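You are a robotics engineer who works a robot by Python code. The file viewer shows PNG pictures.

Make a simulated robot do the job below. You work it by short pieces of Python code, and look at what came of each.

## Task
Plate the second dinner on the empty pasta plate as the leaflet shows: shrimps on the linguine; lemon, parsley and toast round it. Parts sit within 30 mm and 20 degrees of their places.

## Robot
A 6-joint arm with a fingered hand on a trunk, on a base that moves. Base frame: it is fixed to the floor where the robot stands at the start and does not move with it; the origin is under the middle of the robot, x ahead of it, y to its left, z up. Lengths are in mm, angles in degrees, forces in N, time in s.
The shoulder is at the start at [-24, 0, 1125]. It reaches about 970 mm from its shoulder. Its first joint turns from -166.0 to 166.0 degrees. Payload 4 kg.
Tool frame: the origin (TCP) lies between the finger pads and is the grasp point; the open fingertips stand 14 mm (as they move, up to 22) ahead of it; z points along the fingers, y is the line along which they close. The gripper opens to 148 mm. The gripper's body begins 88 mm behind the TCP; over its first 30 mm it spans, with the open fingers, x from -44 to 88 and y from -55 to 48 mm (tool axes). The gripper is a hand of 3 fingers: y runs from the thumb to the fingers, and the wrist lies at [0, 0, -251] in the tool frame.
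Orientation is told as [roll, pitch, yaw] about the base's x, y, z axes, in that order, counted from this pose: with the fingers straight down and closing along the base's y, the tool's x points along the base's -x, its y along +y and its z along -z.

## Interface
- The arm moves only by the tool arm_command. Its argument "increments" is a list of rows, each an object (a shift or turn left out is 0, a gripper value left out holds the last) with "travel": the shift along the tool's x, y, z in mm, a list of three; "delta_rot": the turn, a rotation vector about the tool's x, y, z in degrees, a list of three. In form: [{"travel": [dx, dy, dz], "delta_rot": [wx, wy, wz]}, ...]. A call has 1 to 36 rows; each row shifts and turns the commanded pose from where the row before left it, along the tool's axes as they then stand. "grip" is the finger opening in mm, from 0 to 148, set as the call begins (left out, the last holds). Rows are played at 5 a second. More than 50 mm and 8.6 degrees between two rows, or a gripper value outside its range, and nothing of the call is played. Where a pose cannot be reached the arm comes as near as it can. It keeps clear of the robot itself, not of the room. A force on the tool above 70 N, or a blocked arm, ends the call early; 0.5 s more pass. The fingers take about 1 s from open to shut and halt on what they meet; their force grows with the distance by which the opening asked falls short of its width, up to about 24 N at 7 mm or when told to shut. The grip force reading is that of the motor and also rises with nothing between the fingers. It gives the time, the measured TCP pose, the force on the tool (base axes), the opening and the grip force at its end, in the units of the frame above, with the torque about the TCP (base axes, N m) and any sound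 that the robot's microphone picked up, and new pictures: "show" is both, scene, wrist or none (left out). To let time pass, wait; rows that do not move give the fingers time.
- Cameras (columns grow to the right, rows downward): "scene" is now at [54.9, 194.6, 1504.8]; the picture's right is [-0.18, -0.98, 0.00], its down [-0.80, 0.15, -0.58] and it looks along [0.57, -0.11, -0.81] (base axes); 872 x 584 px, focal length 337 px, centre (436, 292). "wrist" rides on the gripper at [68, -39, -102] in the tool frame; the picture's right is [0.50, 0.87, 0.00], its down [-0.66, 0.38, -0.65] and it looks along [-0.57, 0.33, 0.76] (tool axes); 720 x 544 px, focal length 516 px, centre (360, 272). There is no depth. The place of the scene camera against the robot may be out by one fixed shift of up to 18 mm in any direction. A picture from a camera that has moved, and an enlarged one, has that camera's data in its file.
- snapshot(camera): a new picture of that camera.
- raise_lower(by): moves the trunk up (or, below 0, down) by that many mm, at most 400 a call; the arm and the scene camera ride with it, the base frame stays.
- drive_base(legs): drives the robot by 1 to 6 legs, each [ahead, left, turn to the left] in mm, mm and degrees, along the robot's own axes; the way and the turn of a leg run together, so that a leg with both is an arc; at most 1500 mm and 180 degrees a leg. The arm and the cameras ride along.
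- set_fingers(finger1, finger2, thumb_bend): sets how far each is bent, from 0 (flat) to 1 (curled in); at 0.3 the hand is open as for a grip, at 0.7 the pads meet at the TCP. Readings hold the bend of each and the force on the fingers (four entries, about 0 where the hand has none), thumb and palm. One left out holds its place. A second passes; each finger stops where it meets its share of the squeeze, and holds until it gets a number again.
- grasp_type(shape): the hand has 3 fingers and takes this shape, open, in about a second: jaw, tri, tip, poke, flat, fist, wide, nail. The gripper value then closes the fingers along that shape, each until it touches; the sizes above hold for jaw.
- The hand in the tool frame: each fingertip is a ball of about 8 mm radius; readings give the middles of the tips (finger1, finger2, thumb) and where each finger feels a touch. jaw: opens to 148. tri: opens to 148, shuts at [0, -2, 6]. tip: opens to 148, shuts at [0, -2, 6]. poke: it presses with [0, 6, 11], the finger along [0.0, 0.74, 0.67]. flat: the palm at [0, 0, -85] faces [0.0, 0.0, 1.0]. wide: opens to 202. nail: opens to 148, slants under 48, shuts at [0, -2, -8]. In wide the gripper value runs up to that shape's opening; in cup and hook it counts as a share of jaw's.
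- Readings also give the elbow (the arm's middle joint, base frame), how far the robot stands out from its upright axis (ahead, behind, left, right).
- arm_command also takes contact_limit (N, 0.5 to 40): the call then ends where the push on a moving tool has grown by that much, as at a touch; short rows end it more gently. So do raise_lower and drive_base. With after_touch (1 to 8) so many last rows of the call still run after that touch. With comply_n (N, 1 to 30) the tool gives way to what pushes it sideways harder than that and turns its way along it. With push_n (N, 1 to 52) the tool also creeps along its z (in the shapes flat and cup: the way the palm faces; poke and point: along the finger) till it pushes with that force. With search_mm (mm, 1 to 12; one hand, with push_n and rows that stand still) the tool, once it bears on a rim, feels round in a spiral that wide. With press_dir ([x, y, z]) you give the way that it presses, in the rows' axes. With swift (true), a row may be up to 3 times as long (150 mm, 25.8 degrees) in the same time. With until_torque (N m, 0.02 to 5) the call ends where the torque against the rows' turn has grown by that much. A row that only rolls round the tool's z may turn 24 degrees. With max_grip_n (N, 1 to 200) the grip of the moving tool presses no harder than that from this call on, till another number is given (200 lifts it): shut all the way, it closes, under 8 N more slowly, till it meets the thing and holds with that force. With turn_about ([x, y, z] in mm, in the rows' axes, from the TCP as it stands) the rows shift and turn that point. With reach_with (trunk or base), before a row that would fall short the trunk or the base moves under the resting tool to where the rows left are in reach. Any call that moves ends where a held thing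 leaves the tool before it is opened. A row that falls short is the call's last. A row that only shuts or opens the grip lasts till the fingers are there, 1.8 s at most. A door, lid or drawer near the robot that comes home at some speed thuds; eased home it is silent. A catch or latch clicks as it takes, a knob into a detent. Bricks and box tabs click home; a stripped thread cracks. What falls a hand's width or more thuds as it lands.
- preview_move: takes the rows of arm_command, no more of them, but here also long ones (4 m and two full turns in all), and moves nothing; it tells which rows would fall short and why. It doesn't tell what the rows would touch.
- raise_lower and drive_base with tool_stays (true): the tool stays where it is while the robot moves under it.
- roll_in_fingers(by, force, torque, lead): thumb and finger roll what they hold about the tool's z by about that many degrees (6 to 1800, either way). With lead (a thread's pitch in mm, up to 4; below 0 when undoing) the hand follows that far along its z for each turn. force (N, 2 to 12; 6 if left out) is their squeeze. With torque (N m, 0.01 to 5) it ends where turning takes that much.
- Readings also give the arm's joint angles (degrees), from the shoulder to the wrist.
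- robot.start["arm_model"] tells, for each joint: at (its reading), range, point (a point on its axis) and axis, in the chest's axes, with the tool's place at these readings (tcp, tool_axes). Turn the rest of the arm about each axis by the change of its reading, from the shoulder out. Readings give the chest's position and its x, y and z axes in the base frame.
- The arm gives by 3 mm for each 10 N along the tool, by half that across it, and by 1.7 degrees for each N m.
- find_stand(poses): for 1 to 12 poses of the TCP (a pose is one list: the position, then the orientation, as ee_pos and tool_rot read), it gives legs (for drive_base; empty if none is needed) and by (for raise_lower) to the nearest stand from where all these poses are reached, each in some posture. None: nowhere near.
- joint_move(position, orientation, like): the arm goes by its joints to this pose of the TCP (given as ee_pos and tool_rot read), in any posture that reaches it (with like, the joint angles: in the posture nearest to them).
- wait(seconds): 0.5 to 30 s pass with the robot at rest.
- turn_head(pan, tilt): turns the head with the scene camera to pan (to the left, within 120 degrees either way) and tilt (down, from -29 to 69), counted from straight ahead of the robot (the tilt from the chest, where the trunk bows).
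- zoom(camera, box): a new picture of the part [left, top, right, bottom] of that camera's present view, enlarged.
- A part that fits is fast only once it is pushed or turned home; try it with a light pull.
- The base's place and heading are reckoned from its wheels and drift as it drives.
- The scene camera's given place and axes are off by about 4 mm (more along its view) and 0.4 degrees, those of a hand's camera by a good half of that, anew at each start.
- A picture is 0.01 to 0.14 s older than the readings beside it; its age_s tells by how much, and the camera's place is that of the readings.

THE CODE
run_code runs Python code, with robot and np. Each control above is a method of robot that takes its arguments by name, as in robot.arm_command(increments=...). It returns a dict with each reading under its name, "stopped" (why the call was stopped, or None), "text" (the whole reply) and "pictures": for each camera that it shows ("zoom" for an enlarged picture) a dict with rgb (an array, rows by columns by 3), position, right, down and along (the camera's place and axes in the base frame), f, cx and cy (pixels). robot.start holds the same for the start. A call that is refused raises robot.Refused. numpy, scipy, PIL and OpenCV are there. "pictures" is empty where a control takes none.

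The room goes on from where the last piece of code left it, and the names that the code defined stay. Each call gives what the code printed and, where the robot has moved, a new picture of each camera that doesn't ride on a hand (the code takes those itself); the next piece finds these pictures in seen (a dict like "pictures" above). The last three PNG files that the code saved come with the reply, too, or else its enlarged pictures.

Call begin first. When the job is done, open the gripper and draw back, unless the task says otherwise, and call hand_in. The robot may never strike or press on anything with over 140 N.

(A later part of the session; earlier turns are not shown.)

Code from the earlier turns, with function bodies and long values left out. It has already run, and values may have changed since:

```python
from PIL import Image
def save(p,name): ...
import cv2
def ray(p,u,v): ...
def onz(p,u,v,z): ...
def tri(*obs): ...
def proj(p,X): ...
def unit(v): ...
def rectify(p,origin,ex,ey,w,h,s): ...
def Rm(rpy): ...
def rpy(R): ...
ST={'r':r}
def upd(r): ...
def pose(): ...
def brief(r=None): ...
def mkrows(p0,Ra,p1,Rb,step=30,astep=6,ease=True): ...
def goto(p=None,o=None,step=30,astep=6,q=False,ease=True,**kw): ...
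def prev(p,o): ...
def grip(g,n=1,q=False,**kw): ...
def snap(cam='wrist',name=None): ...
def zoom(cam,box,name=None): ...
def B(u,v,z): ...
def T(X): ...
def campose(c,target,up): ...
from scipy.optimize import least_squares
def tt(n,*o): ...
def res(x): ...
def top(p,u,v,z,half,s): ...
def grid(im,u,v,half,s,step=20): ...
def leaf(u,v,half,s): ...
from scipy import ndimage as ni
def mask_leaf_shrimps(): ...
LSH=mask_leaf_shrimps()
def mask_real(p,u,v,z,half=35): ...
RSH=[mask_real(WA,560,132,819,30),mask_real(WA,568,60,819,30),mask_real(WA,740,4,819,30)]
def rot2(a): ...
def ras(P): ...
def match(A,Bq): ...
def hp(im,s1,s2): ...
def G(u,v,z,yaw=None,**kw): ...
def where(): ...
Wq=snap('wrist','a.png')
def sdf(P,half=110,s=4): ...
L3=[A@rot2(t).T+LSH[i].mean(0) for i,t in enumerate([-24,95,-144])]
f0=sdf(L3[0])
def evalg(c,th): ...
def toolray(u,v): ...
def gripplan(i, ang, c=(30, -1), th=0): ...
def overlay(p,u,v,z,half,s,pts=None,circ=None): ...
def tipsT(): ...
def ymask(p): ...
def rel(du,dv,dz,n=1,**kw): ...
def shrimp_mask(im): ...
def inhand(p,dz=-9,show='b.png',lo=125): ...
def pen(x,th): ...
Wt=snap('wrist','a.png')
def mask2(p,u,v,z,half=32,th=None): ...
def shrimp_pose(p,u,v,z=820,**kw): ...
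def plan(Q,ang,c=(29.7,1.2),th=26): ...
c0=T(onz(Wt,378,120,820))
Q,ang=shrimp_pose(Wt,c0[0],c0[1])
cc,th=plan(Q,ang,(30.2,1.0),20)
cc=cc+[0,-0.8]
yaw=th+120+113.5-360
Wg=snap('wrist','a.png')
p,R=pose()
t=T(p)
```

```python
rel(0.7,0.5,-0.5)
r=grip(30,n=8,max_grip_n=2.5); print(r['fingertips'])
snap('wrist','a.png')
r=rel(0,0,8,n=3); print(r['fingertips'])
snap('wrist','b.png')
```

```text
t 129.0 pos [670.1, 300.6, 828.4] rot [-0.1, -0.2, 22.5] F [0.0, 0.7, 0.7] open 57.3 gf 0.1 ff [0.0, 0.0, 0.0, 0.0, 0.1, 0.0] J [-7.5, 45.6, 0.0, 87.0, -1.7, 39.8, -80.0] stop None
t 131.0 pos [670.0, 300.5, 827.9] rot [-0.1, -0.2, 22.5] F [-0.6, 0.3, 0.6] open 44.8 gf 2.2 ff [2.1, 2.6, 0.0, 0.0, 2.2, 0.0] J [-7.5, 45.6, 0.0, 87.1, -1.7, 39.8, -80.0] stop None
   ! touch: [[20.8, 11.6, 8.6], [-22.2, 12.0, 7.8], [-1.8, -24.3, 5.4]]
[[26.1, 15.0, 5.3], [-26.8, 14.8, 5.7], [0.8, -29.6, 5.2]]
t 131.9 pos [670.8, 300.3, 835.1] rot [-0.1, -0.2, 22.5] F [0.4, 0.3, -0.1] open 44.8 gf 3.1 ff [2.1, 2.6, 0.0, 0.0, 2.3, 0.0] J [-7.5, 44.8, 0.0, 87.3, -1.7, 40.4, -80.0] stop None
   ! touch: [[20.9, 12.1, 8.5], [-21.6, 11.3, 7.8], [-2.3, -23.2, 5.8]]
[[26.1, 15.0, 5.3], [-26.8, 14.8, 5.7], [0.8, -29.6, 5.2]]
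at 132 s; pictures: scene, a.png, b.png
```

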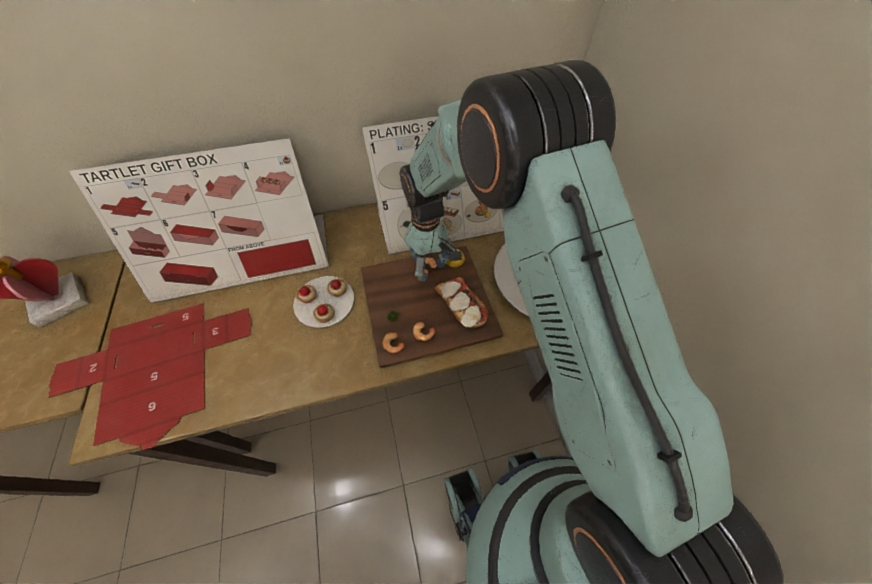

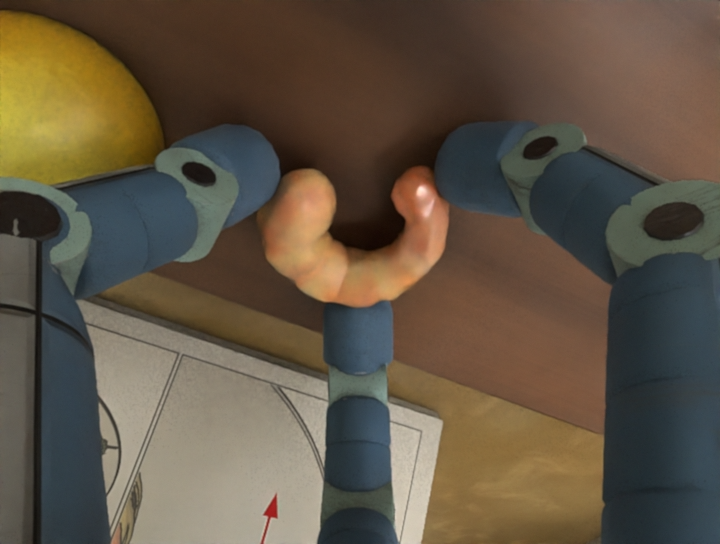

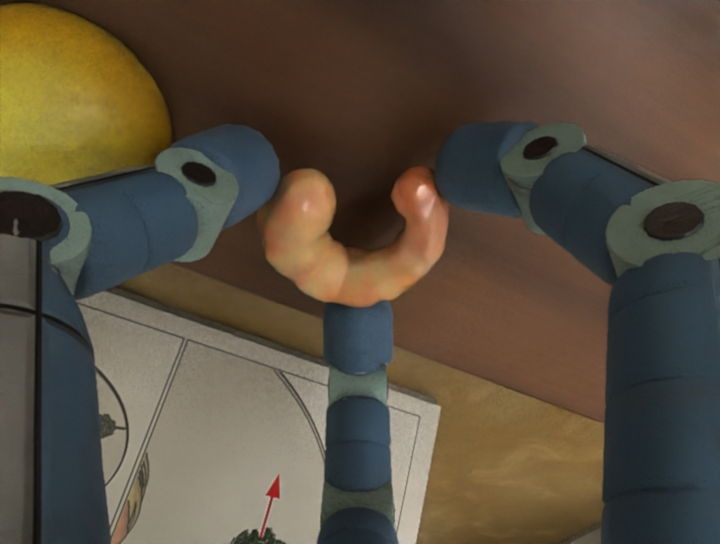

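```python
A1=snap('wrist')
r=upd(robot.wait(seconds=4)); brief(r)
A2=snap('wrist')
Image.fromarray(np.hstack([cv2.resize(a['rgb'][130:330,230:490],None,fx=2.5,fy=2.5) for a in (A1,A2)])).save('a.png')
p,R=pose(); t=T(p)
Qh,angh=shrimp_pose(A2,t[0],t[1],t[2]-8); offh=Qh.mean(0)-t[:2]; print(offh)
Image.fromarray(overlay(A2,t[0],t[1],t[2]-8,50,7,[Qh],[(a[0],a[1],8) for a in tipsT()])).save('b.png')
# nest centre on the plate
for z in (812,817,822): print(z,[T(onz(Wq,*q,z)) for q in [(251,245),(461,245),(356,152),(356,335)]])
print([T(onz(Wq,*q,822)) for q in [(71,175),(640,175),(356,409)]])
```

```text
t 135.9 pos [670.9, 300.4, 835.0] rot [-0.1, -0.2, 22.5] F [0.0, 0.0, -0.4] open 44.6 gf 2.2 ff [1.6, 2.2, 0.1, 0.0, 2.1, 0.1] J [-7.5, 44.8, 0.0, 87.3, -1.7, 40.4, -80.0] stop None
   ! touch: [[21.3, 12.0, 7.6], [-20.6, 11.7, 7.6], [-2.6, -23.9, 5.2]]
area 1293.4375 centroid [742.7  13. ] turn to top -128 0.81
[7.6 5. ]
812 [array([ 585.6, -281.2,  812. ]), array([ 699. , -281.3,  812. ]), array([ 642.7, -226. ,  812. ]), array([ 641.8, -353.1,  812. ])]
817 [array([ 587. , -277.4,  817. ]), array([ 697.8, -277.4,  817. ]), array([ 642.8, -223.4,  817. ]), array([ 641.9, -347.5,  817. ])]
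822 [array([ 588.3, -273.5,  822. ]), array([ 696.5, -273.5,  822. ]), array([ 642.8, -220.7,  822. ]), array([ 642., -342.,  822.])]
[array([ 510.5, -232.4,  822. ]), array([ 774.2, -232.6,  822. ]), array([ 641.5, -418.5,  822. ])]
at 136 s; pictures: scene, a.png, b.png
```

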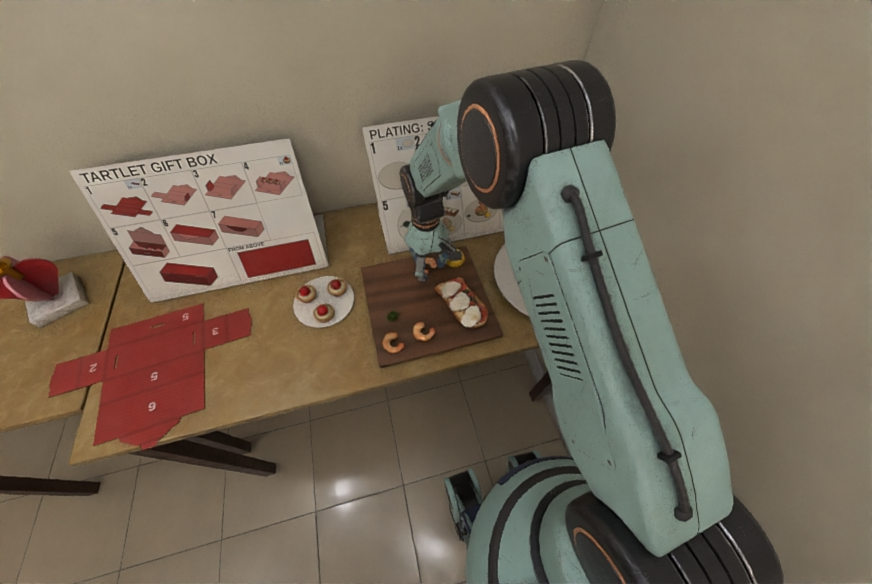

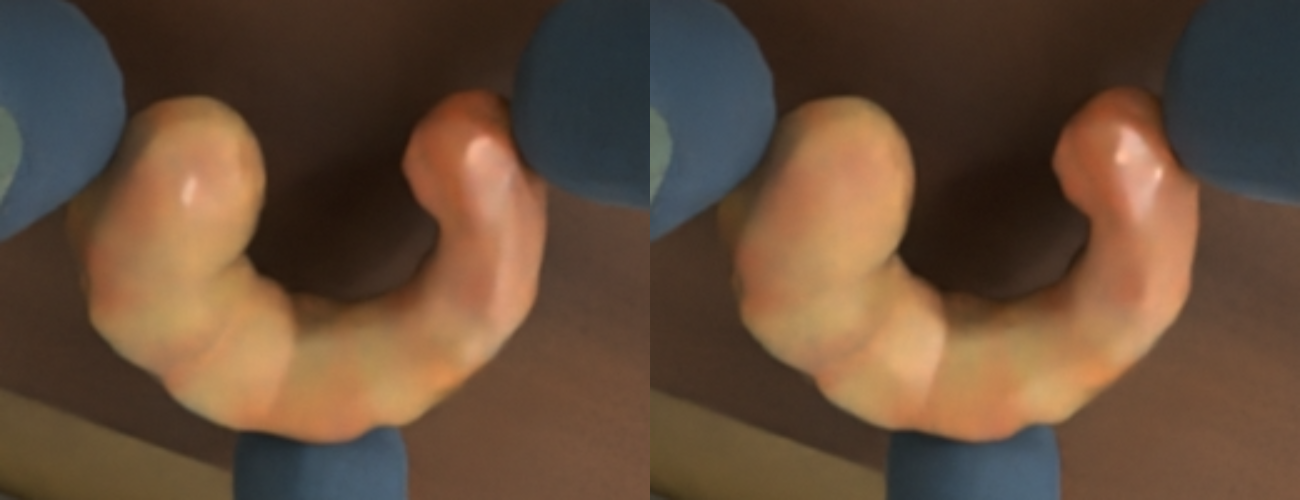

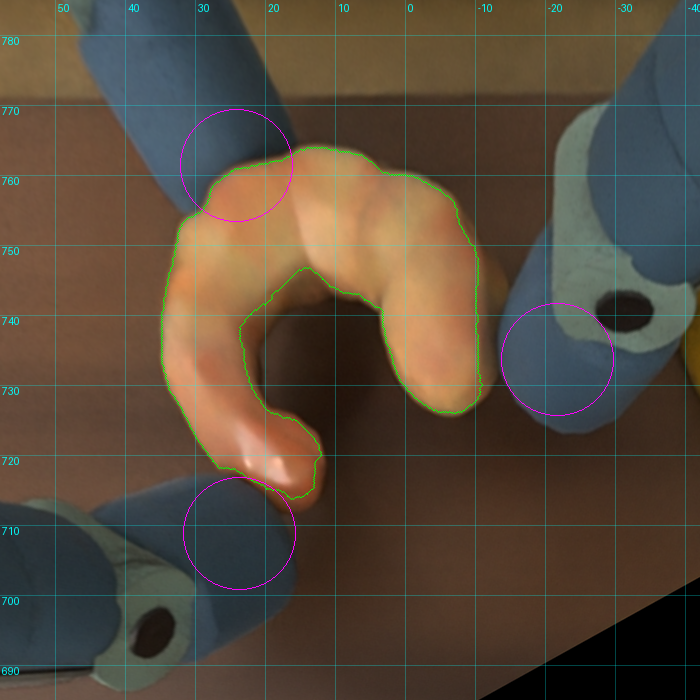

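```python
NC=np.array([642.3,-284.0])
G(733,8,880,22.5,step=10)
r=G(622.3,-259.3,880,13.5,step=20)
if not r['stopped']:
    Wv=snap('wrist','a.png')
    G(622.3,-259.3,866,13.5,step=7)
    r=G(622.3,-259.3,842,13.5,step=2,contact_limit=1.0)
    where()
    Ww=snap('wrist','b.png')
```

```text
t 137.6 pos [667.8, 300.3, 879.3] rot [-0.1, -0.2, 22.5] F [0.2, 1.2, -0.3] open 45.3 gf 2.4 ff [1.6, 2.3, 0.1, 0.1, 2.2, 0.0] J [-7.6, 39.9, 0.0, 88.1, -1.6, 44.4, -80.0] stop None
   ! touch: [[21.3, 11.4, 7.5], [-21.7, 11.8, 7.0], [-1.6, -23.6, 6.0]]
t 141.3 pos [674.1, 12.6, 880.6] rot [0.2, 0.4, 13.7] F [0.4, -0.4, 0.3] open 45.2 gf 2.7 ff [1.6, 2.3, 0.0, 0.0, 1.9, 0.1] J [23.2, 32.1, 0.0, 105.8, 5.3, 35.7, -107.2] stop None
   ! touch: [[21.5, 11.9, 9.3], [-21.9, 11.9, 6.9], [-2.0, -23.1, 6.5]]
t 142.7 pos [674.5, 8.2, 866.9] rot [0.0, -0.2, 13.2] F [-0.3, 0.5, 0.2] open 45.2 gf 2.6 ff [1.8, 2.3, 0.0, 0.1, 2.0, 0.0] J [23.5, 33.7, 0.0, 106.1, 5.7, 33.3, -107.5] stop None
   ! touch: [[21.0, 11.6, 8.5], [-21.6, 12.2, 7.4], [-2.2, -23.7, 6.6]]
t 145.6 pos [673.0, 8.3, 849.5] rot [0.0, -0.2, 13.2] F [1.0, 1.2, 0.8] open 45.4 gf 2.0 ff [1.8, 2.6, 0.1, 0.0, 2.0, 0.0] J [23.2, 35.5, 0.0, 106.2, 6.0, 31.4, -107.5] stop stopped in row 12: the force on the tool changed by as much as was asked; the commanded pose now lies on the row's line, as far along as the tool got
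   ! touch: [[21.7, 11.3, 7.7], [-21.9, 11.9, 6.9], [-1.3, -24.5, 6.3]]
T [ 620.5 -260.7  849.5] rot [0.0, -0.2, 13.2] tips [array([ 597.6, -241.5,  843.3]), array([ 648.3, -250.9,  844. ]), array([ 614.4, -289.7,  844.3])]
at 146 s; pictures: scene, a.png, b.png
```

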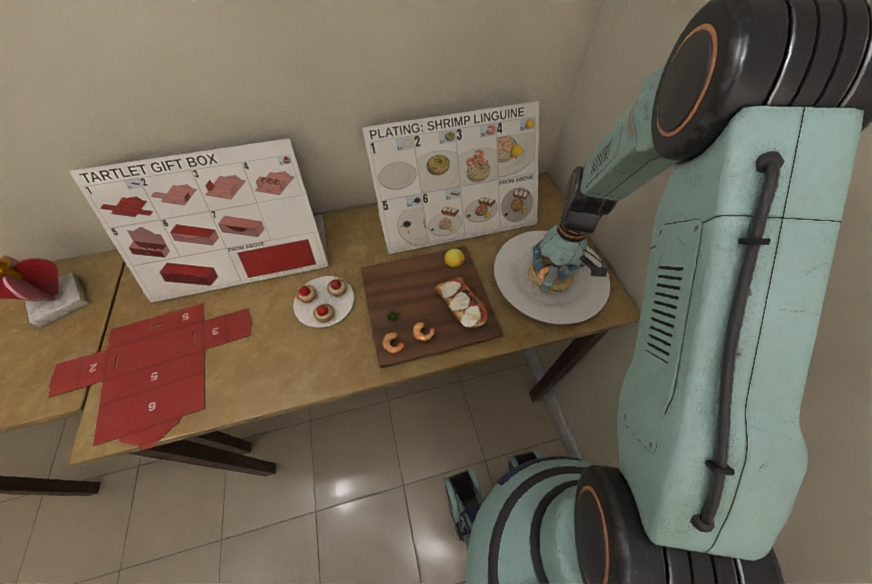

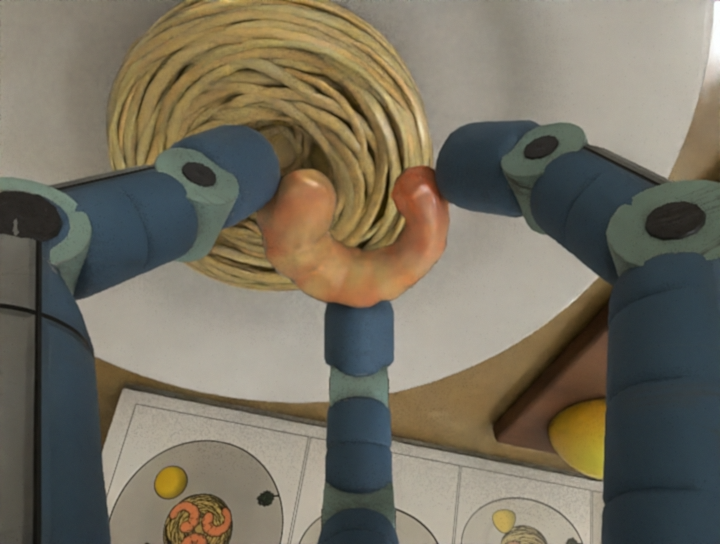

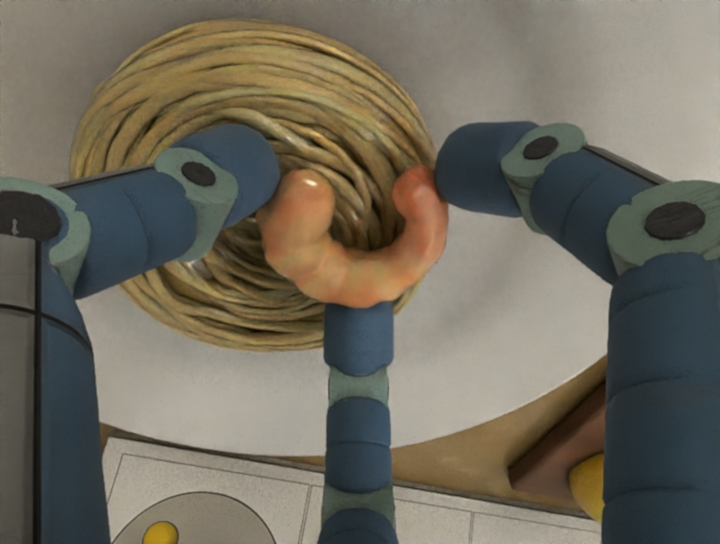

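```python
r=upd(robot.wait(seconds=0.8)); brief(r)
r=rel(1,0,-2,n=2,contact_limit=1.5)
r=upd(robot.wait(seconds=0.8)); brief(r)
snap('wrist','a.png')
```

```text
t 146.4 pos [673.0, 8.3, 849.5] rot [0.0, -0.2, 13.2] F [0.2, -0.2, 0.4] open 45.4 gf 2.4 ff [1.7, 2.7, 0.0, 0.0, 2.2, 0.1] J [23.2, 35.5, 0.0, 106.2, 6.0, 31.4, -107.5] stop None
   ! touch: [[21.2, 11.9, 7.5], [-22.0, 12.0, 6.5], [-2.2, -24.2, 5.9]]
t 147.4 pos [673.1, 8.4, 849.2] rot [0.0, -0.2, 13.2] F [-0.4, -0.2, 0.5] open 45.7 gf 2.8 ff [1.5, 2.6, 0.0, 0.0, 2.5, 0.0] J [23.2, 35.5, 0.0, 106.2, 6.0, 31.4, -107.5] stop stopped in row 2: the force on the tool changed by as much as was asked; the commanded pose now lies on the row's line, as far along as the tool got
   ! touch: [[21.4, 13.2, 7.8], [-21.9, 11.8, 7.3], [-2.3, -23.5, 5.1]]
t 148.2 pos [673.1, 8.4, 849.3] rot [0.0, -0.2, 13.2] F [1.8, 0.4, 0.9] open 45.7 gf 2.5 ff [1.5, 2.6, 0.0, 0.1, 2.6, 0.0] J [23.2, 35.5, 0.0, 106.2, 6.0, 31.4, -107.5] stop None
   ! touch: [[20.5, 11.6, 8.0], [-21.8, 11.4, 7.2], [-2.2, -23.8, 5.4]]
at 148 s; pictures: scene, a.png
```

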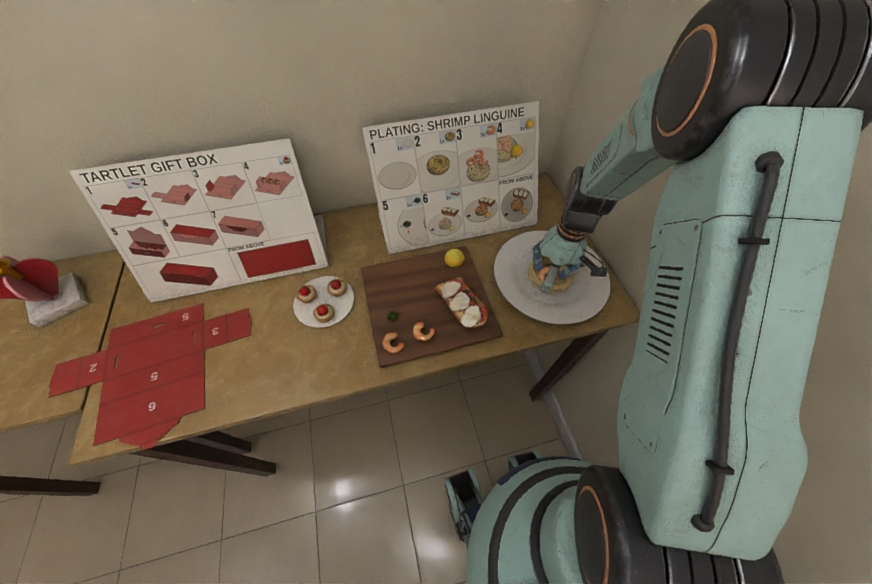

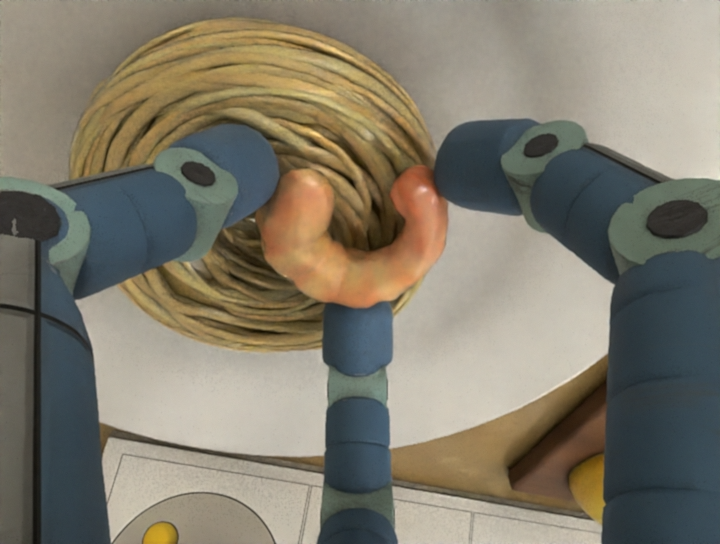

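```python
rel(0,0,0.5)
r=grip(54,n=4)
snap('wrist','a.png')
```

```text
t 148.6 pos [673.1, 8.4, 849.3] rot [0.0, -0.2, 13.2] F [0.7, 0.0, 0.6] open 45.7 gf 2.5 ff [1.3, 2.6, 0.0, 0.0, 2.6, 0.0] J [23.2, 35.5, 0.0, 106.2, 6.0, 31.4, -107.5] stop None
   ! touch: [[20.6, 11.4, 8.1], [-21.9, 10.9, 6.1], [-1.3, -24.1, 6.3]]
t 150.2 pos [673.0, 8.4, 849.4] rot [0.0, -0.2, 13.2] F [-0.6, 0.4, -0.4] open 52.7 gf 0.1 ff [0.1, 0.2, 0.1, 0.1, 0.0, 0.0] J [23.2, 35.5, 0.0, 106.2, 6.0, 31.4, -107.4] stop None
at 150 s; pictures: scene, a.png
```

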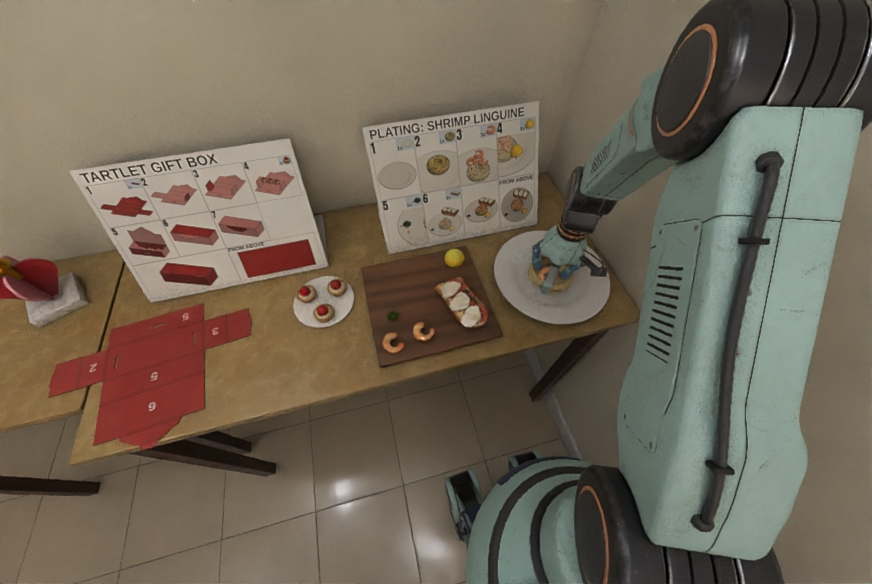

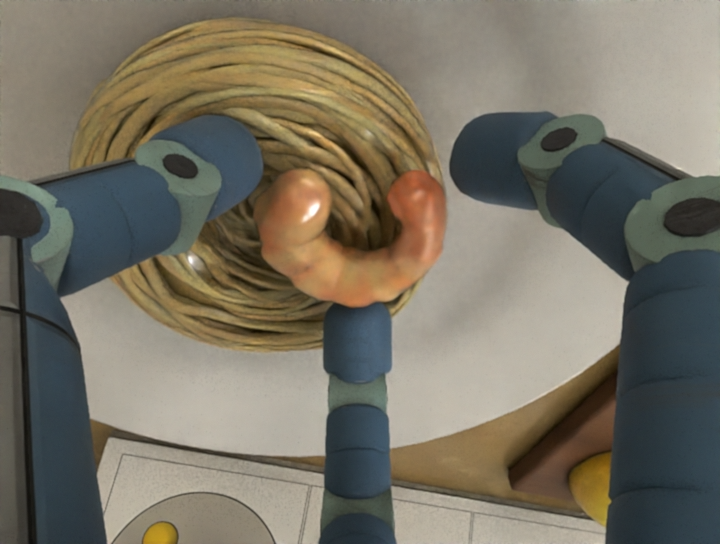

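```python
grip(58,n=2,q=True)
rel(0,0,30,n=6)
G(630,-262,930,13.5,grip=120)
Wx=snap('wrist','a.png')
c1=T(onz(Wx,360,100,842)); print(c1)
Zx=zoom('wrist',[180,0,460,210])
def showplate(p,z,half=70,s=6,pts=None,circ=None,ctr=None):
    ctr=NC if ctr is None else ctr
    return overlay(p,ctr[0],ctr[1],z,half,s,[k+NC for k in L3] if pts is None else pts,circ)
Image.fromarray(showplate(Zx,842)).save('b.png')
```

```text
t 152.6 pos [674.8, 8.5, 877.6] rot [0.0, -0.2, 13.2] F [0.1, 0.5, -0.2] open 56.8 gf 0.1 ff [0.0, 0.0, 0.0, 0.0, 0.1, 0.1] J [23.4, 32.2, 0.0, 106.1, 5.5, 34.8, -107.1] stop None
t 153.4 pos [682.5, 11.4, 931.5] rot [0.1, 0.2, 13.7] F [-0.4, 0.0, 0.2] open 115.0 gf 0.1 ff [0.0, 0.0, 0.0, 0.1, 0.1, 0.0] J [23.4, 27.4, 0.0, 103.5, 4.5, 42.4, -106.4] stop None
[ 632.  -259.8  842. ]
at 153 s; pictures: scene, a.png, b.png
```

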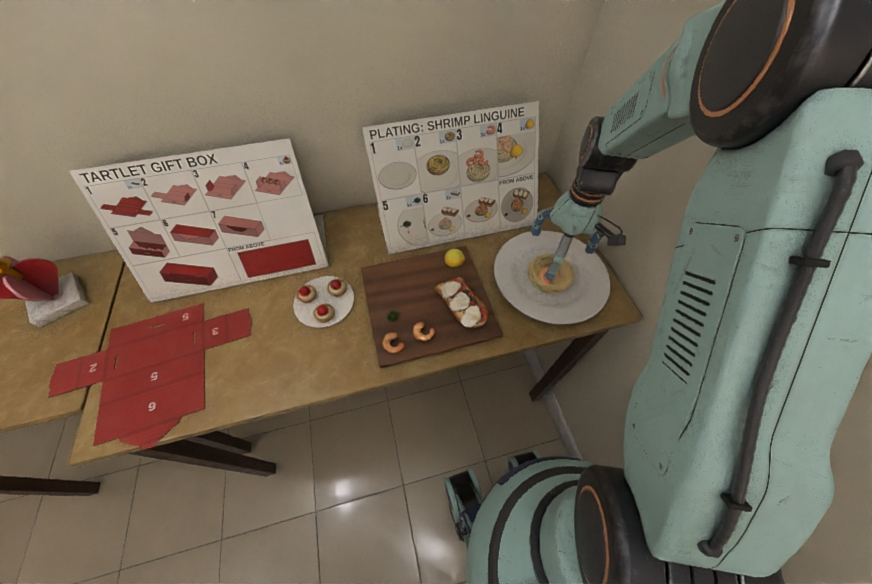

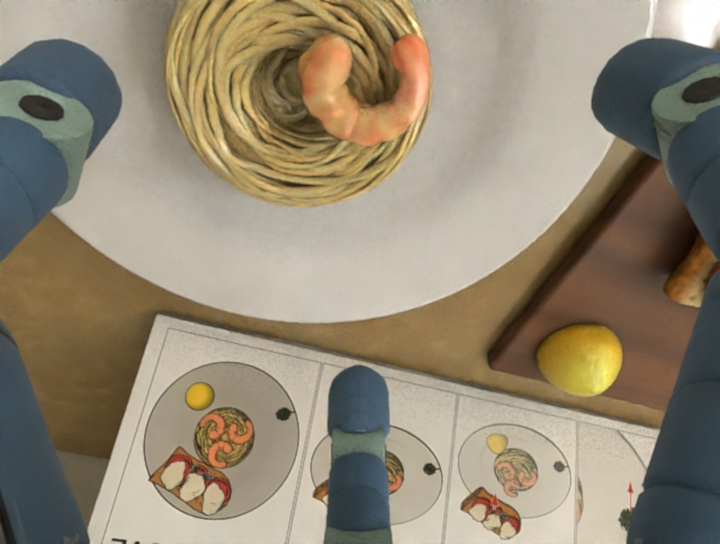

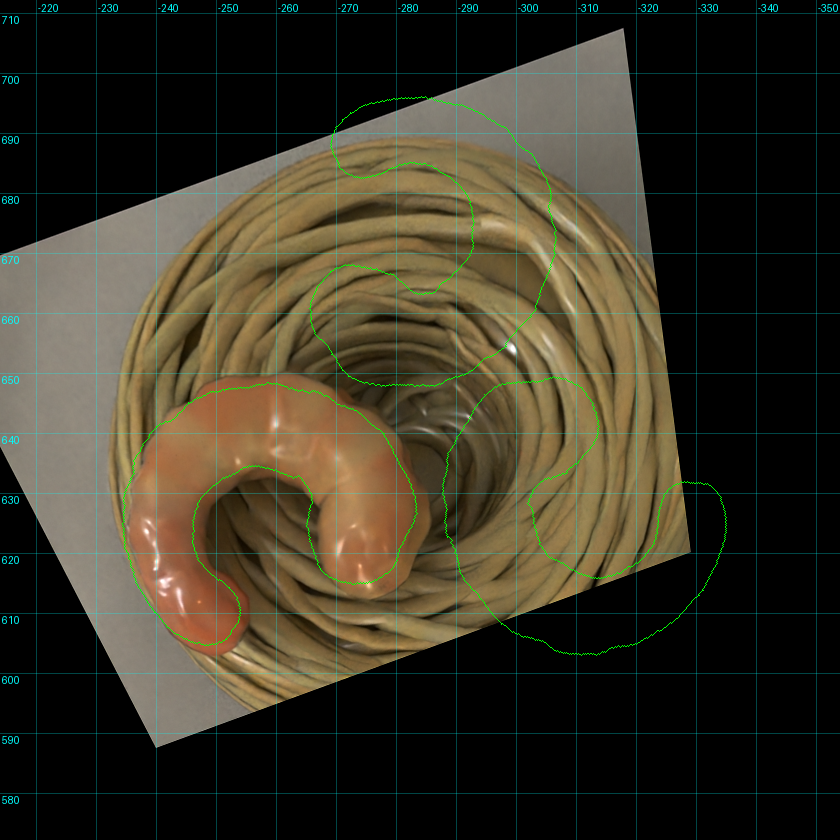

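```python
r=grip(120,n=3,q=True); p,R=pose(); tip=T(R@np.array(r['fingertips'][1])); print(tip)
def touches(r):
    l=[x for x in r['text'].split('\n') if x.startswith('touch')]
    return l
for rr_ in (33,42,49):
    u=NC[0]+rr_-tip[0]; v=NC[1]-8-tip[1]
    G(u,v,860,13.5,q=True)
    r=G(u,v,838,13.5,step=2,contact_limit=1.2,q=True)
    t=tipsT()[1]; print('r',np.linalg.norm(t[:2]-NC).round(1),'tip',t,r['fingertips'][1],touches(r))
    rel(0,0,10,n=2)
```

```text
[64.7 23.8 -6.1]
t 158.1 pos [685.7, -45.3, 848.6] rot [0.1, -0.2, 13.3] F [0.0, 0.4, 0.5] open 118.9 gf 0.2 ff [0.0, 0.4, 0.0, 0.1, 0.0, 0.1] J [29.4, 37.3, 0.0, 103.2, 7.0, 33.0, -114.6] stop stopped in row 9: the force on the tool changed by as much as was asked; the commanded pose now lies on the row's line, as far along as the tool got
   ! touch: [-, [-65.6, 32.3, 14.1], -]
r 34.2 tip [ 675.6 -291.7  843.1] [-59.7, 34.4, 5.8] ['touch: [-, [-65.6, 32.3, 14.1], -]']
t 158.8 pos [685.1, -46.1, 858.7] rot [0.1, -0.1, 13.3] F [-1.1, 0.1, -0.1] open 118.9 gf 0.1 ff [0.0, 0.0, 0.0, 0.1, 0.0, 0.0] J [29.4, 36.2, 0.0, 103.2, 6.8, 34.0, -114.4] stop None
t 161.6 pos [694.9, -44.8, 849.4] rot [0.1, -0.1, 13.8] F [-0.3, -0.5, 0.1] open 118.9 gf 0.1 ff [0.0, 0.1, 0.1, 0.1, 0.0, 0.1] J [29.2, 38.0, 0.0, 101.3, 6.8, 34.1, -114.6] stop stopped in row 9: the force on the tool changed by as much as was asked; the commanded pose now lies on the row's line, as far along as the tool got
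r 43.0 tip [ 684.1 -294.3  843.8] [-59.7, 34.4, 5.8] []
t 162.2 pos [693.7, -44.1, 857.8] rot [0.0, -0.1, 13.9] F [1.1, -1.1, -1.1] open 118.9 gf 0.2 ff [0.0, 0.0, 0.0, 0.0, 0.0, 0.0] J [29.2, 36.9, 0.0, 101.4, 6.6, 35.1, -114.4] stop None
t 165.3 pos [700.4, -39.3, 847.1] rot [0.1, -0.2, 13.4] F [0.8, -0.2, 0.0] open 119.8 gf 0.0 ff [0.0, 0.7, 0.0, 0.0, 0.0, 0.0] J [28.7, 38.8, 0.0, 100.0, 6.7, 34.6, -113.5] stop stopped in row 10: the force on the tool changed by as much as was asked; the commanded pose now lies on the row's line, as far along as the tool got
   ! touch: [-, [-56.8, 33.2, 12.1], -]
r 49.8 tip [ 691.5 -291.9  841.6] [-59.7, 34.4, 5.8] ['touch: [-, [-56.8, 33.2, 12.1], -]']
t 166.0 pos [700.0, -39.4, 857.5] rot [0.0, -0.2, 13.4] F [0.6, 0.3, 0.2] open 119.7 gf 0.0 ff [0.1, 0.1, 0.1, 0.0, 0.1, 0.0] J [28.7, 37.6, 0.0, 100.1, 6.4, 35.6, -113.2] stop None
at 166 s; pictures: scene
```

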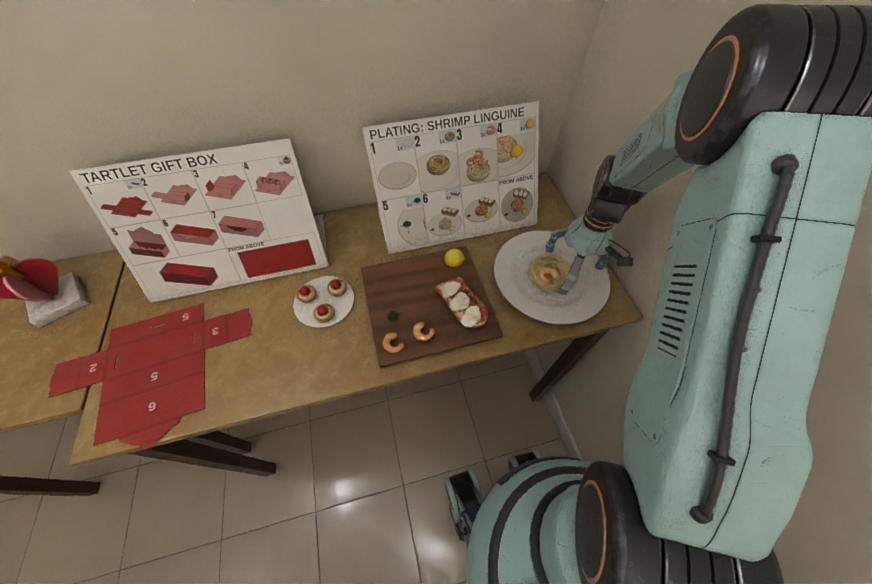

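```python
G(620,-300,905,13.5,q=True)
cc,th=plan(RSH[1],127,(30.2,1.0),20); print(cc,th)
G(cc[0],cc[1],905,th+113.5,step=35,grip=70)
Wt=snap('wrist')
Q,ang=shrimp_pose(Wt,cc[0],cc[1])
Image.fromarray(overlay(Wt,cc[0],cc[1],820,60,7,[Q,RSH[1]],[(cc[0]+36*np.cos(np.radians(th+k)),cc[1]+36*np.sin(np.radians(th+k)),8) for k in (0,120,240)])).save('a.png')
```

```text
[567.7  60.2] -107
t 169.8 pos [495.2, 281.2, 904.3] rot [-0.1, 0.1, 6.7] F [0.6, -0.3, 0.8] open 69.6 gf 0.1 ff [0.0, 0.0, 0.0, 0.0, 0.0, 0.0] J [-17.9, 21.8, 0.0, 120.8, -4.6, 30.3, -51.1] stop None
area 1202.625 centroid [568.1  63.6] turn to top 129 0.91
at 170 s; pictures: scene, a.png
```

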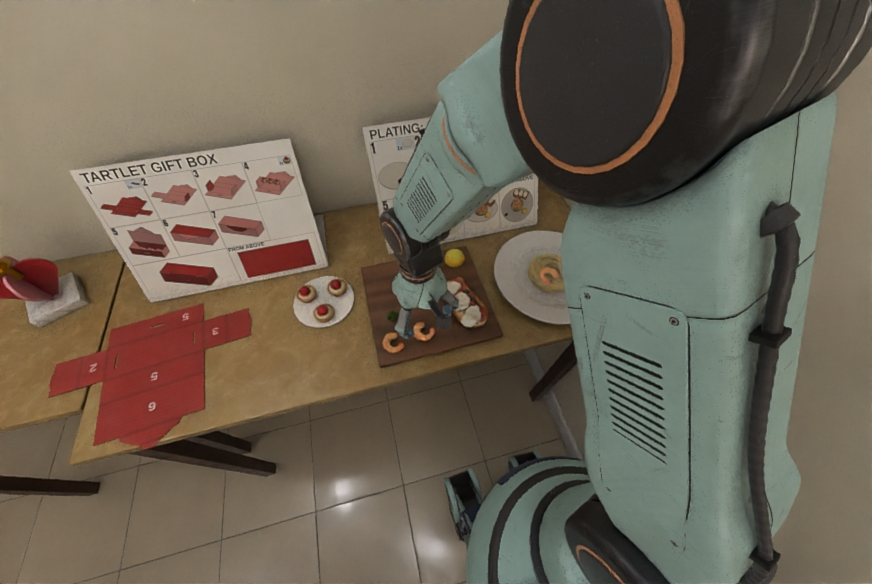

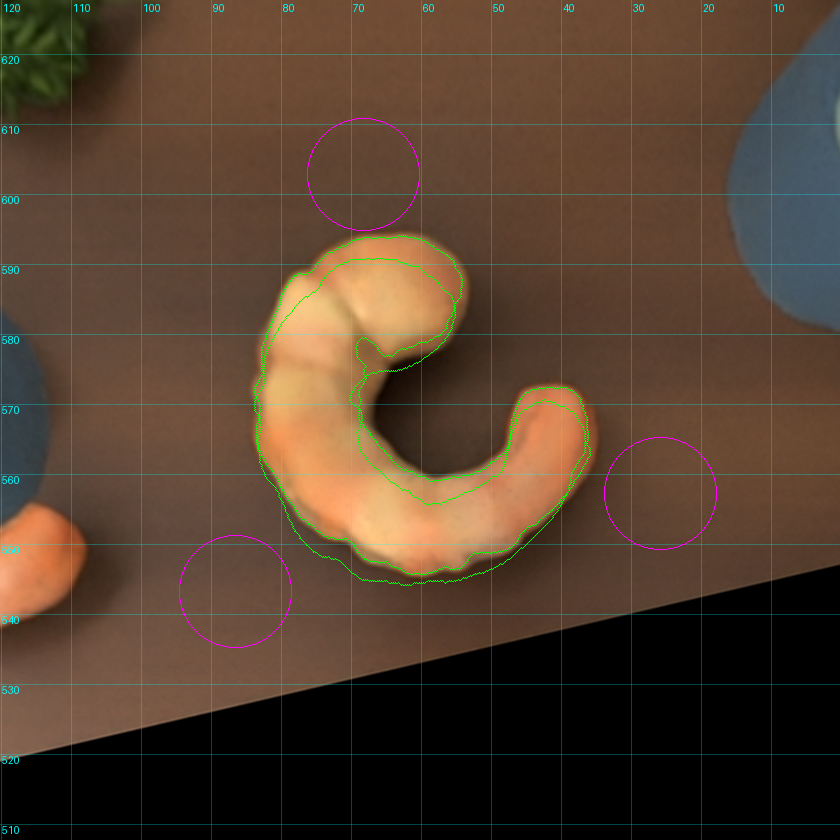

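```python
def settle(u,v,z,yaw,tol=1.0):
    p,R=pose()
    if np.linalg.norm(T(p)-[u,v,z])>tol: G(u,v,z,yaw,q=True)
def pick_shrimp(u,v,yaw):
    G(u,v,848,yaw,step=15,grip=58,q=True)
    settle(u,v,845,yaw)
    r=G(u,v,826,yaw,step=3,contact_limit=1.5)
    where()
    snap('wrist','a.png')
    if ST['r']['ee_pos'][2]>829.5: print('too high'); return
    if ST['r']['ee_pos'][2]<827.3: rel(0,0,827.8-ST['r']['ee_pos'][2])
    r=grip(30,n=8,max_grip_n=2.5); print(r['fingertips'])
    r=rel(0,0,8,n=3)
    r=upd(robot.wait(seconds=1.5)); brief(r)
    return snap('wrist','b.png')
A2=pick_shrimp(569,60,5.5)
```

```text
t 174.2 pos [497.8, 282.2, 827.2] rot [0.0, 0.2, 5.2] F [0.6, -0.6, -0.7] open 58.4 gf 0.0 ff [0.0, 0.0, 0.1, 0.0, 0.0, 0.0] J [-17.3, 32.4, 0.0, 120.1, -6.2, 20.5, -48.4] stop stopped in row 9: the force on the tool changed by as much as was asked; the commanded pose now lies on the row's line, as far along as the tool got
T [569.   60.3 827.2] rot [0.0, 0.2, 5.2] tips [array([544.2,  88.3, 821.6]), array([605.5,  67.3, 821.4]), array([557.1,  24.4, 821.1])]
t 174.6 pos [497.7, 283.1, 828.9] rot [0.0, 0.2, 5.2] F [-0.9, -0.6, 0.8] open 58.4 gf 0.1 ff [0.0, 0.0, 0.1, 0.0, 0.1, 0.0] J [-17.3, 32.3, 0.0, 120.1, -6.2, 20.6, -48.4] stop None
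t 176.6 pos [497.6, 283.0, 829.1] rot [0.0, 0.2, 5.2] F [0.3, -0.3, 0.5] open 44.0 gf 2.3 ff [2.2, 2.1, 0.0, 0.0, 0.6, 0.0] J [-17.3, 32.3, 0.0, 120.1, -6.1, 20.7, -48.5] stop None
   ! touch: [[20.8, 12.7, 6.7], [-20.6, 13.3, 6.2], [-0.3, -22.8, 10.2]]
[[26.1, 14.7, 5.1], [-25.9, 14.7, 6.1], [-0.1, -28.8, 5.7]]
t 177.7 pos [498.7, 283.7, 837.0] rot [0.0, 0.2, 5.2] F [0.1, -0.2, -0.8] open 45.8 gf 2.4 ff [1.5, 1.6, 0.1, 0.1, 0.3, 0.0] J [-17.4, 31.1, 0.0, 120.2, -5.9, 21.7, -48.7] stop None
   ! touch: [[21.8, 13.0, 8.0], [-19.7, 13.2, 5.2], -]
t 179.2 pos [498.8, 283.7, 836.9] rot [0.0, 0.2, 5.2] F [0.0, 0.4, 0.8] open 45.8 gf 2.2 ff [1.4, 1.6, 0.1, 0.0, 0.2, 0.0] J [-17.4, 31.1, 0.0, 120.2, -5.9, 21.7, -48.7] stop None
   ! touch: [[20.9, 12.3, 7.1], [-20.5, 12.6, 6.5], -]
at 179 s; pictures: scene, a.png, b.png
```

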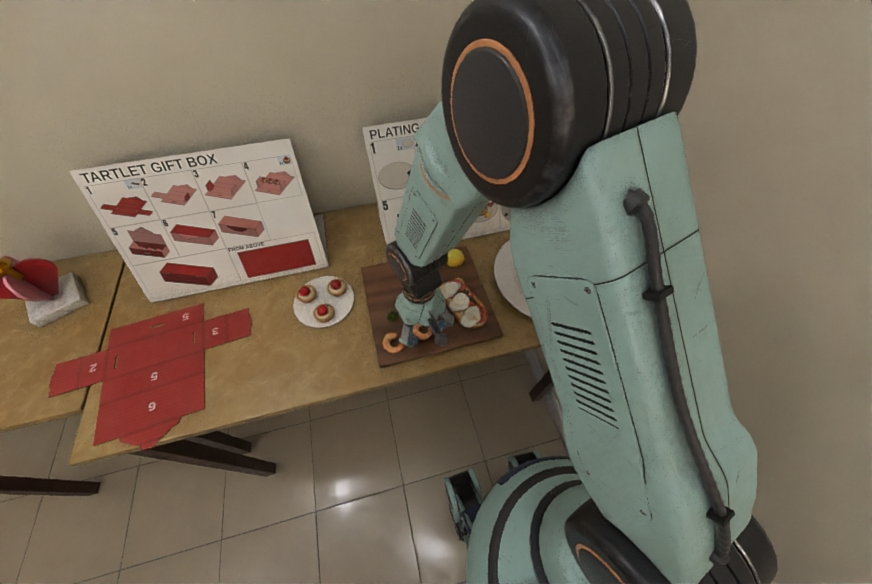

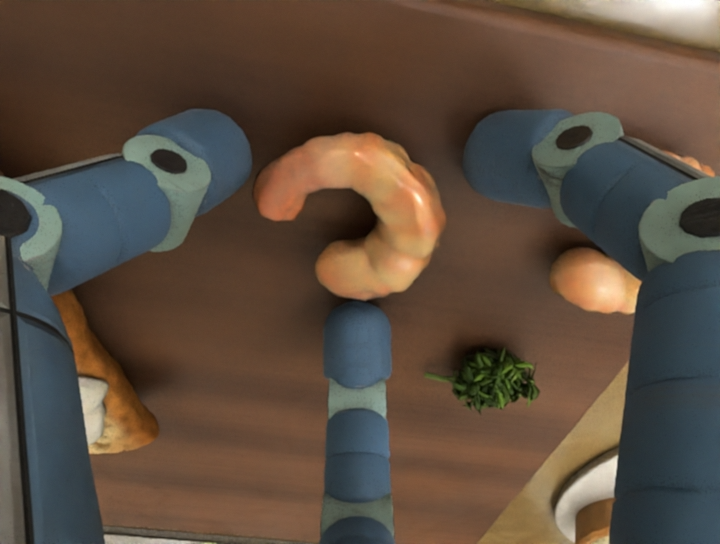

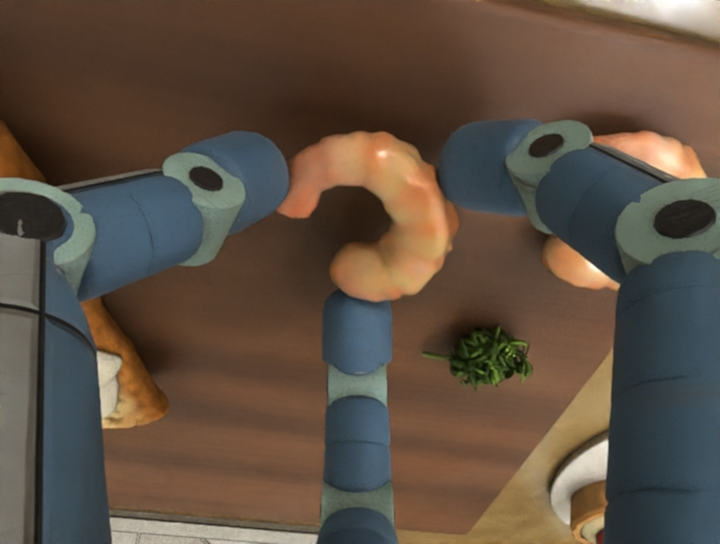

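```python
r=rel(0,0,-8.5,n=4,contact_limit=1.5)
grip(56,n=4)
r=rel(0,0,-3,n=3,contact_limit=1.5)
r=upd(robot.wait(seconds=0.6)); brief(r); where()
Wg=snap('wrist','a.png')
p,R=pose(); t=T(p)
Image.fromarray(overlay(Wg,t[0],t[1],820,50,7,None,[(a[0],a[1],8) for a in tipsT()])).save('b.png')
```

```text
t 180.5 pos [496.8, 282.2, 828.9] rot [0.0, 0.2, 5.2] F [0.1, -0.2, 1.1] open 45.8 gf 2.5 ff [1.6, 1.7, 0.1, 0.0, 0.4, 0.1] J [-17.3, 32.2, 0.0, 120.2, -6.1, 20.6, -48.4] stop None
   ! touch: [[20.4, 12.2, 7.0], [-20.1, 13.5, 6.4], [-0.3, -22.2, 9.2]]
t 182.1 pos [496.8, 282.2, 828.8] rot [0.0, 0.2, 5.2] F [-0.6, -0.1, -0.8] open 55.8 gf 0.1 ff [0.0, 0.0, 0.0, 0.0, 0.0, 0.0] J [-17.3, 32.2, 0.0, 120.2, -6.2, 20.6, -48.4] stop None
t 183.2 pos [498.5, 282.0, 827.8] rot [0.0, 0.2, 5.2] F [0.6, 0.2, -0.5] open 56.0 gf 0.2 ff [0.2, 0.0, 0.0, 0.0, 0.0, 0.0] J [-17.3, 32.4, 0.0, 120.2, -6.1, 20.4, -48.5] stop stopped in row 3: the force on the tool changed by as much as was asked; the commanded pose now lies on the row's line, as far along as the tool got
t 183.8 pos [498.5, 282.0, 827.8] rot [0.0, 0.2, 5.2] F [-0.3, 0.5, 0.6] open 56.0 gf 0.0 ff [0.2, 0.1, 0.0, 0.0, 0.0, 0.0] J [-17.3, 32.4, 0.0, 120.2, -6.2, 20.4, -48.4] stop None
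T [569.6  59.8 827.8] rot [0.0, 0.2, 5.2] tips [array([545.5,  86.4, 821.9]), array([604.9,  65.7, 821.7]), array([558.5,  25.8, 822.5])]
at 184 s; pictures: scene, a.png, b.png
```

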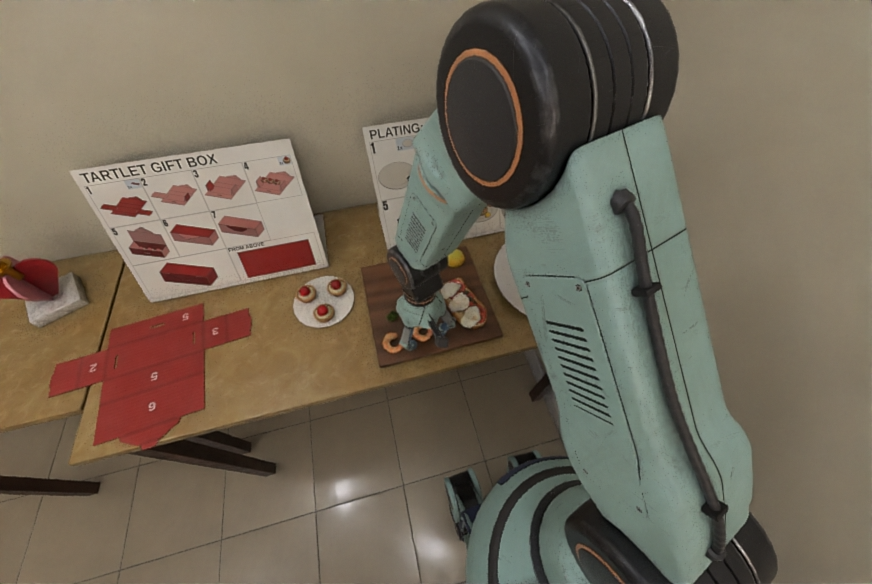

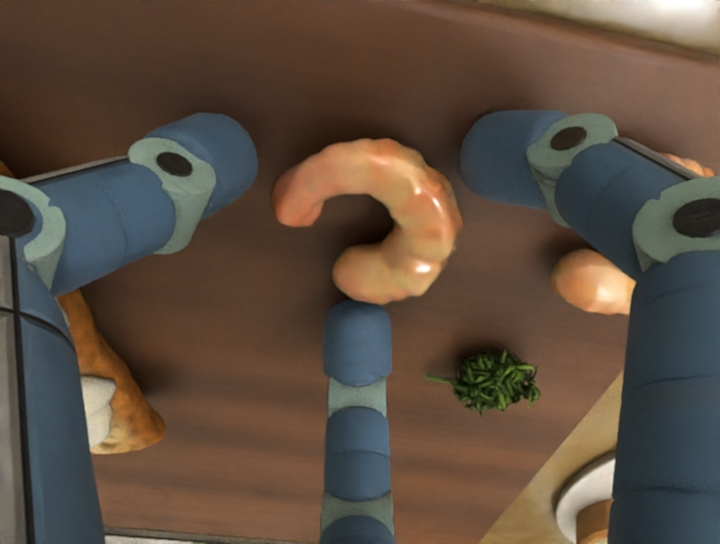

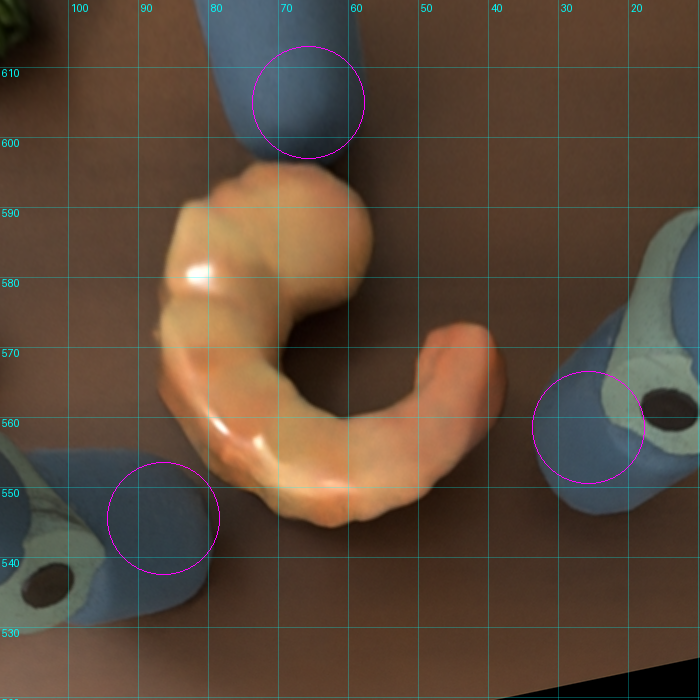

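```python
rel(0.5,2.5,2)
r=upd(robot.arm_command(increments=[{'delta_rot':[-2.0,0,0]}])); brief(r); where()
r=rel(0,0,-5,n=4,contact_limit=1.5); where()
r=grip(30,n=8,max_grip_n=2.8); print(r['fingertips'])
r=rel(0,0,8,n=3)
r=upd(robot.wait(seconds=1.5)); brief(r)
A2=snap('wrist','b.png')
```

```text
t 184.3 pos [495.8, 284.8, 829.3] rot [0.0, 0.2, 5.2] F [0.5, -0.5, -0.6] open 56.0 gf 0.1 ff [0.0, 0.0, 0.0, 0.0, 0.0, 0.1] J [-17.6, 32.3, 0.0, 119.9, -6.2, 20.9, -48.0] stop None
t 184.8 pos [496.0, 285.2, 829.5] rot [1.9, -0.2, 5.3] F [0.0, 0.0, 0.4] open 56.0 gf 0.0 ff [0.0, 0.0, 0.0, 0.1, 0.1, 0.0] J [-16.9, 31.8, 0.0, 121.1, -2.2, 18.5, -52.7] stop None
T [568.6  63.8 829.5] rot [1.9, -0.2, 5.3] tips [array([544.6,  90.5, 824. ]), array([604. ,  69.9, 824.2]), array([557.7,  29.9, 823. ])]
t 185.9 pos [497.8, 285.2, 828.1] rot [1.9, -0.2, 5.3] F [-0.4, 0.5, 0.2] open 56.0 gf 0.1 ff [0.1, 0.1, 0.1, 0.0, 0.5, 0.0] J [-16.9, 32.0, 0.0, 121.0, -2.2, 18.4, -52.6] stop stopped in row 3: the force on the tool changed by as much as was asked; the commanded pose now lies on the row's line, as far along as the tool got
   ! touch: [-, -, [1.9, -38.6, 15.5]]
T [570.2  63.  828.1] rot [1.9, -0.2, 5.3] tips [array([546.2,  89.8, 822.6]), array([605.6,  69.2, 822.8]), array([559.3,  29.2, 821.6])]
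t 187.8 pos [497.8, 285.2, 828.0] rot [1.9, -0.2, 5.3] F [1.3, 0.0, -0.1] open 46.1 gf 2.9 ff [1.8, 1.8, 0.0, 0.0, 1.7, 0.1] J [-16.8, 32.0, 0.0, 121.0, -2.2, 18.4, -52.7] stop None
   ! touch: [[20.7, 12.5, 6.9], [-20.6, 12.9, 4.9], [-0.1, -25.9, 9.2]]
[[27.7, 14.4, 6.3], [-25.5, 15.1, 4.3], [0.4, -30.1, 5.5]]
t 188.9 pos [496.6, 286.0, 836.7] rot [1.9, -0.2, 5.3] F [-0.2, -0.9, -0.3] open 46.2 gf 3.0 ff [1.7, 1.8, 0.1, 0.0, 1.4, 0.0] J [-16.9, 30.9, 0.0, 121.2, -2.0, 19.4, -52.8] stop None
   ! touch: [[20.9, 12.5, 6.6], [-20.2, 13.6, 6.2], [-1.2, -23.9, 8.0]]
t 190.4 pos [496.7, 286.0, 836.7] rot [1.9, -0.2, 5.3] F [0.5, 0.9, 0.5] open 46.2 gf 3.0 ff [1.8, 2.1, 0.1, 0.0, 1.4, 0.1] J [-16.9, 30.9, 0.0, 121.2, -2.0, 19.4, -52.8] stop None
   ! touch: [[20.6, 12.4, 7.1], [-19.8, 12.7, 6.2], [-1.6, -24.0, 8.0]]
at 190 s; pictures: scene, b.png
```

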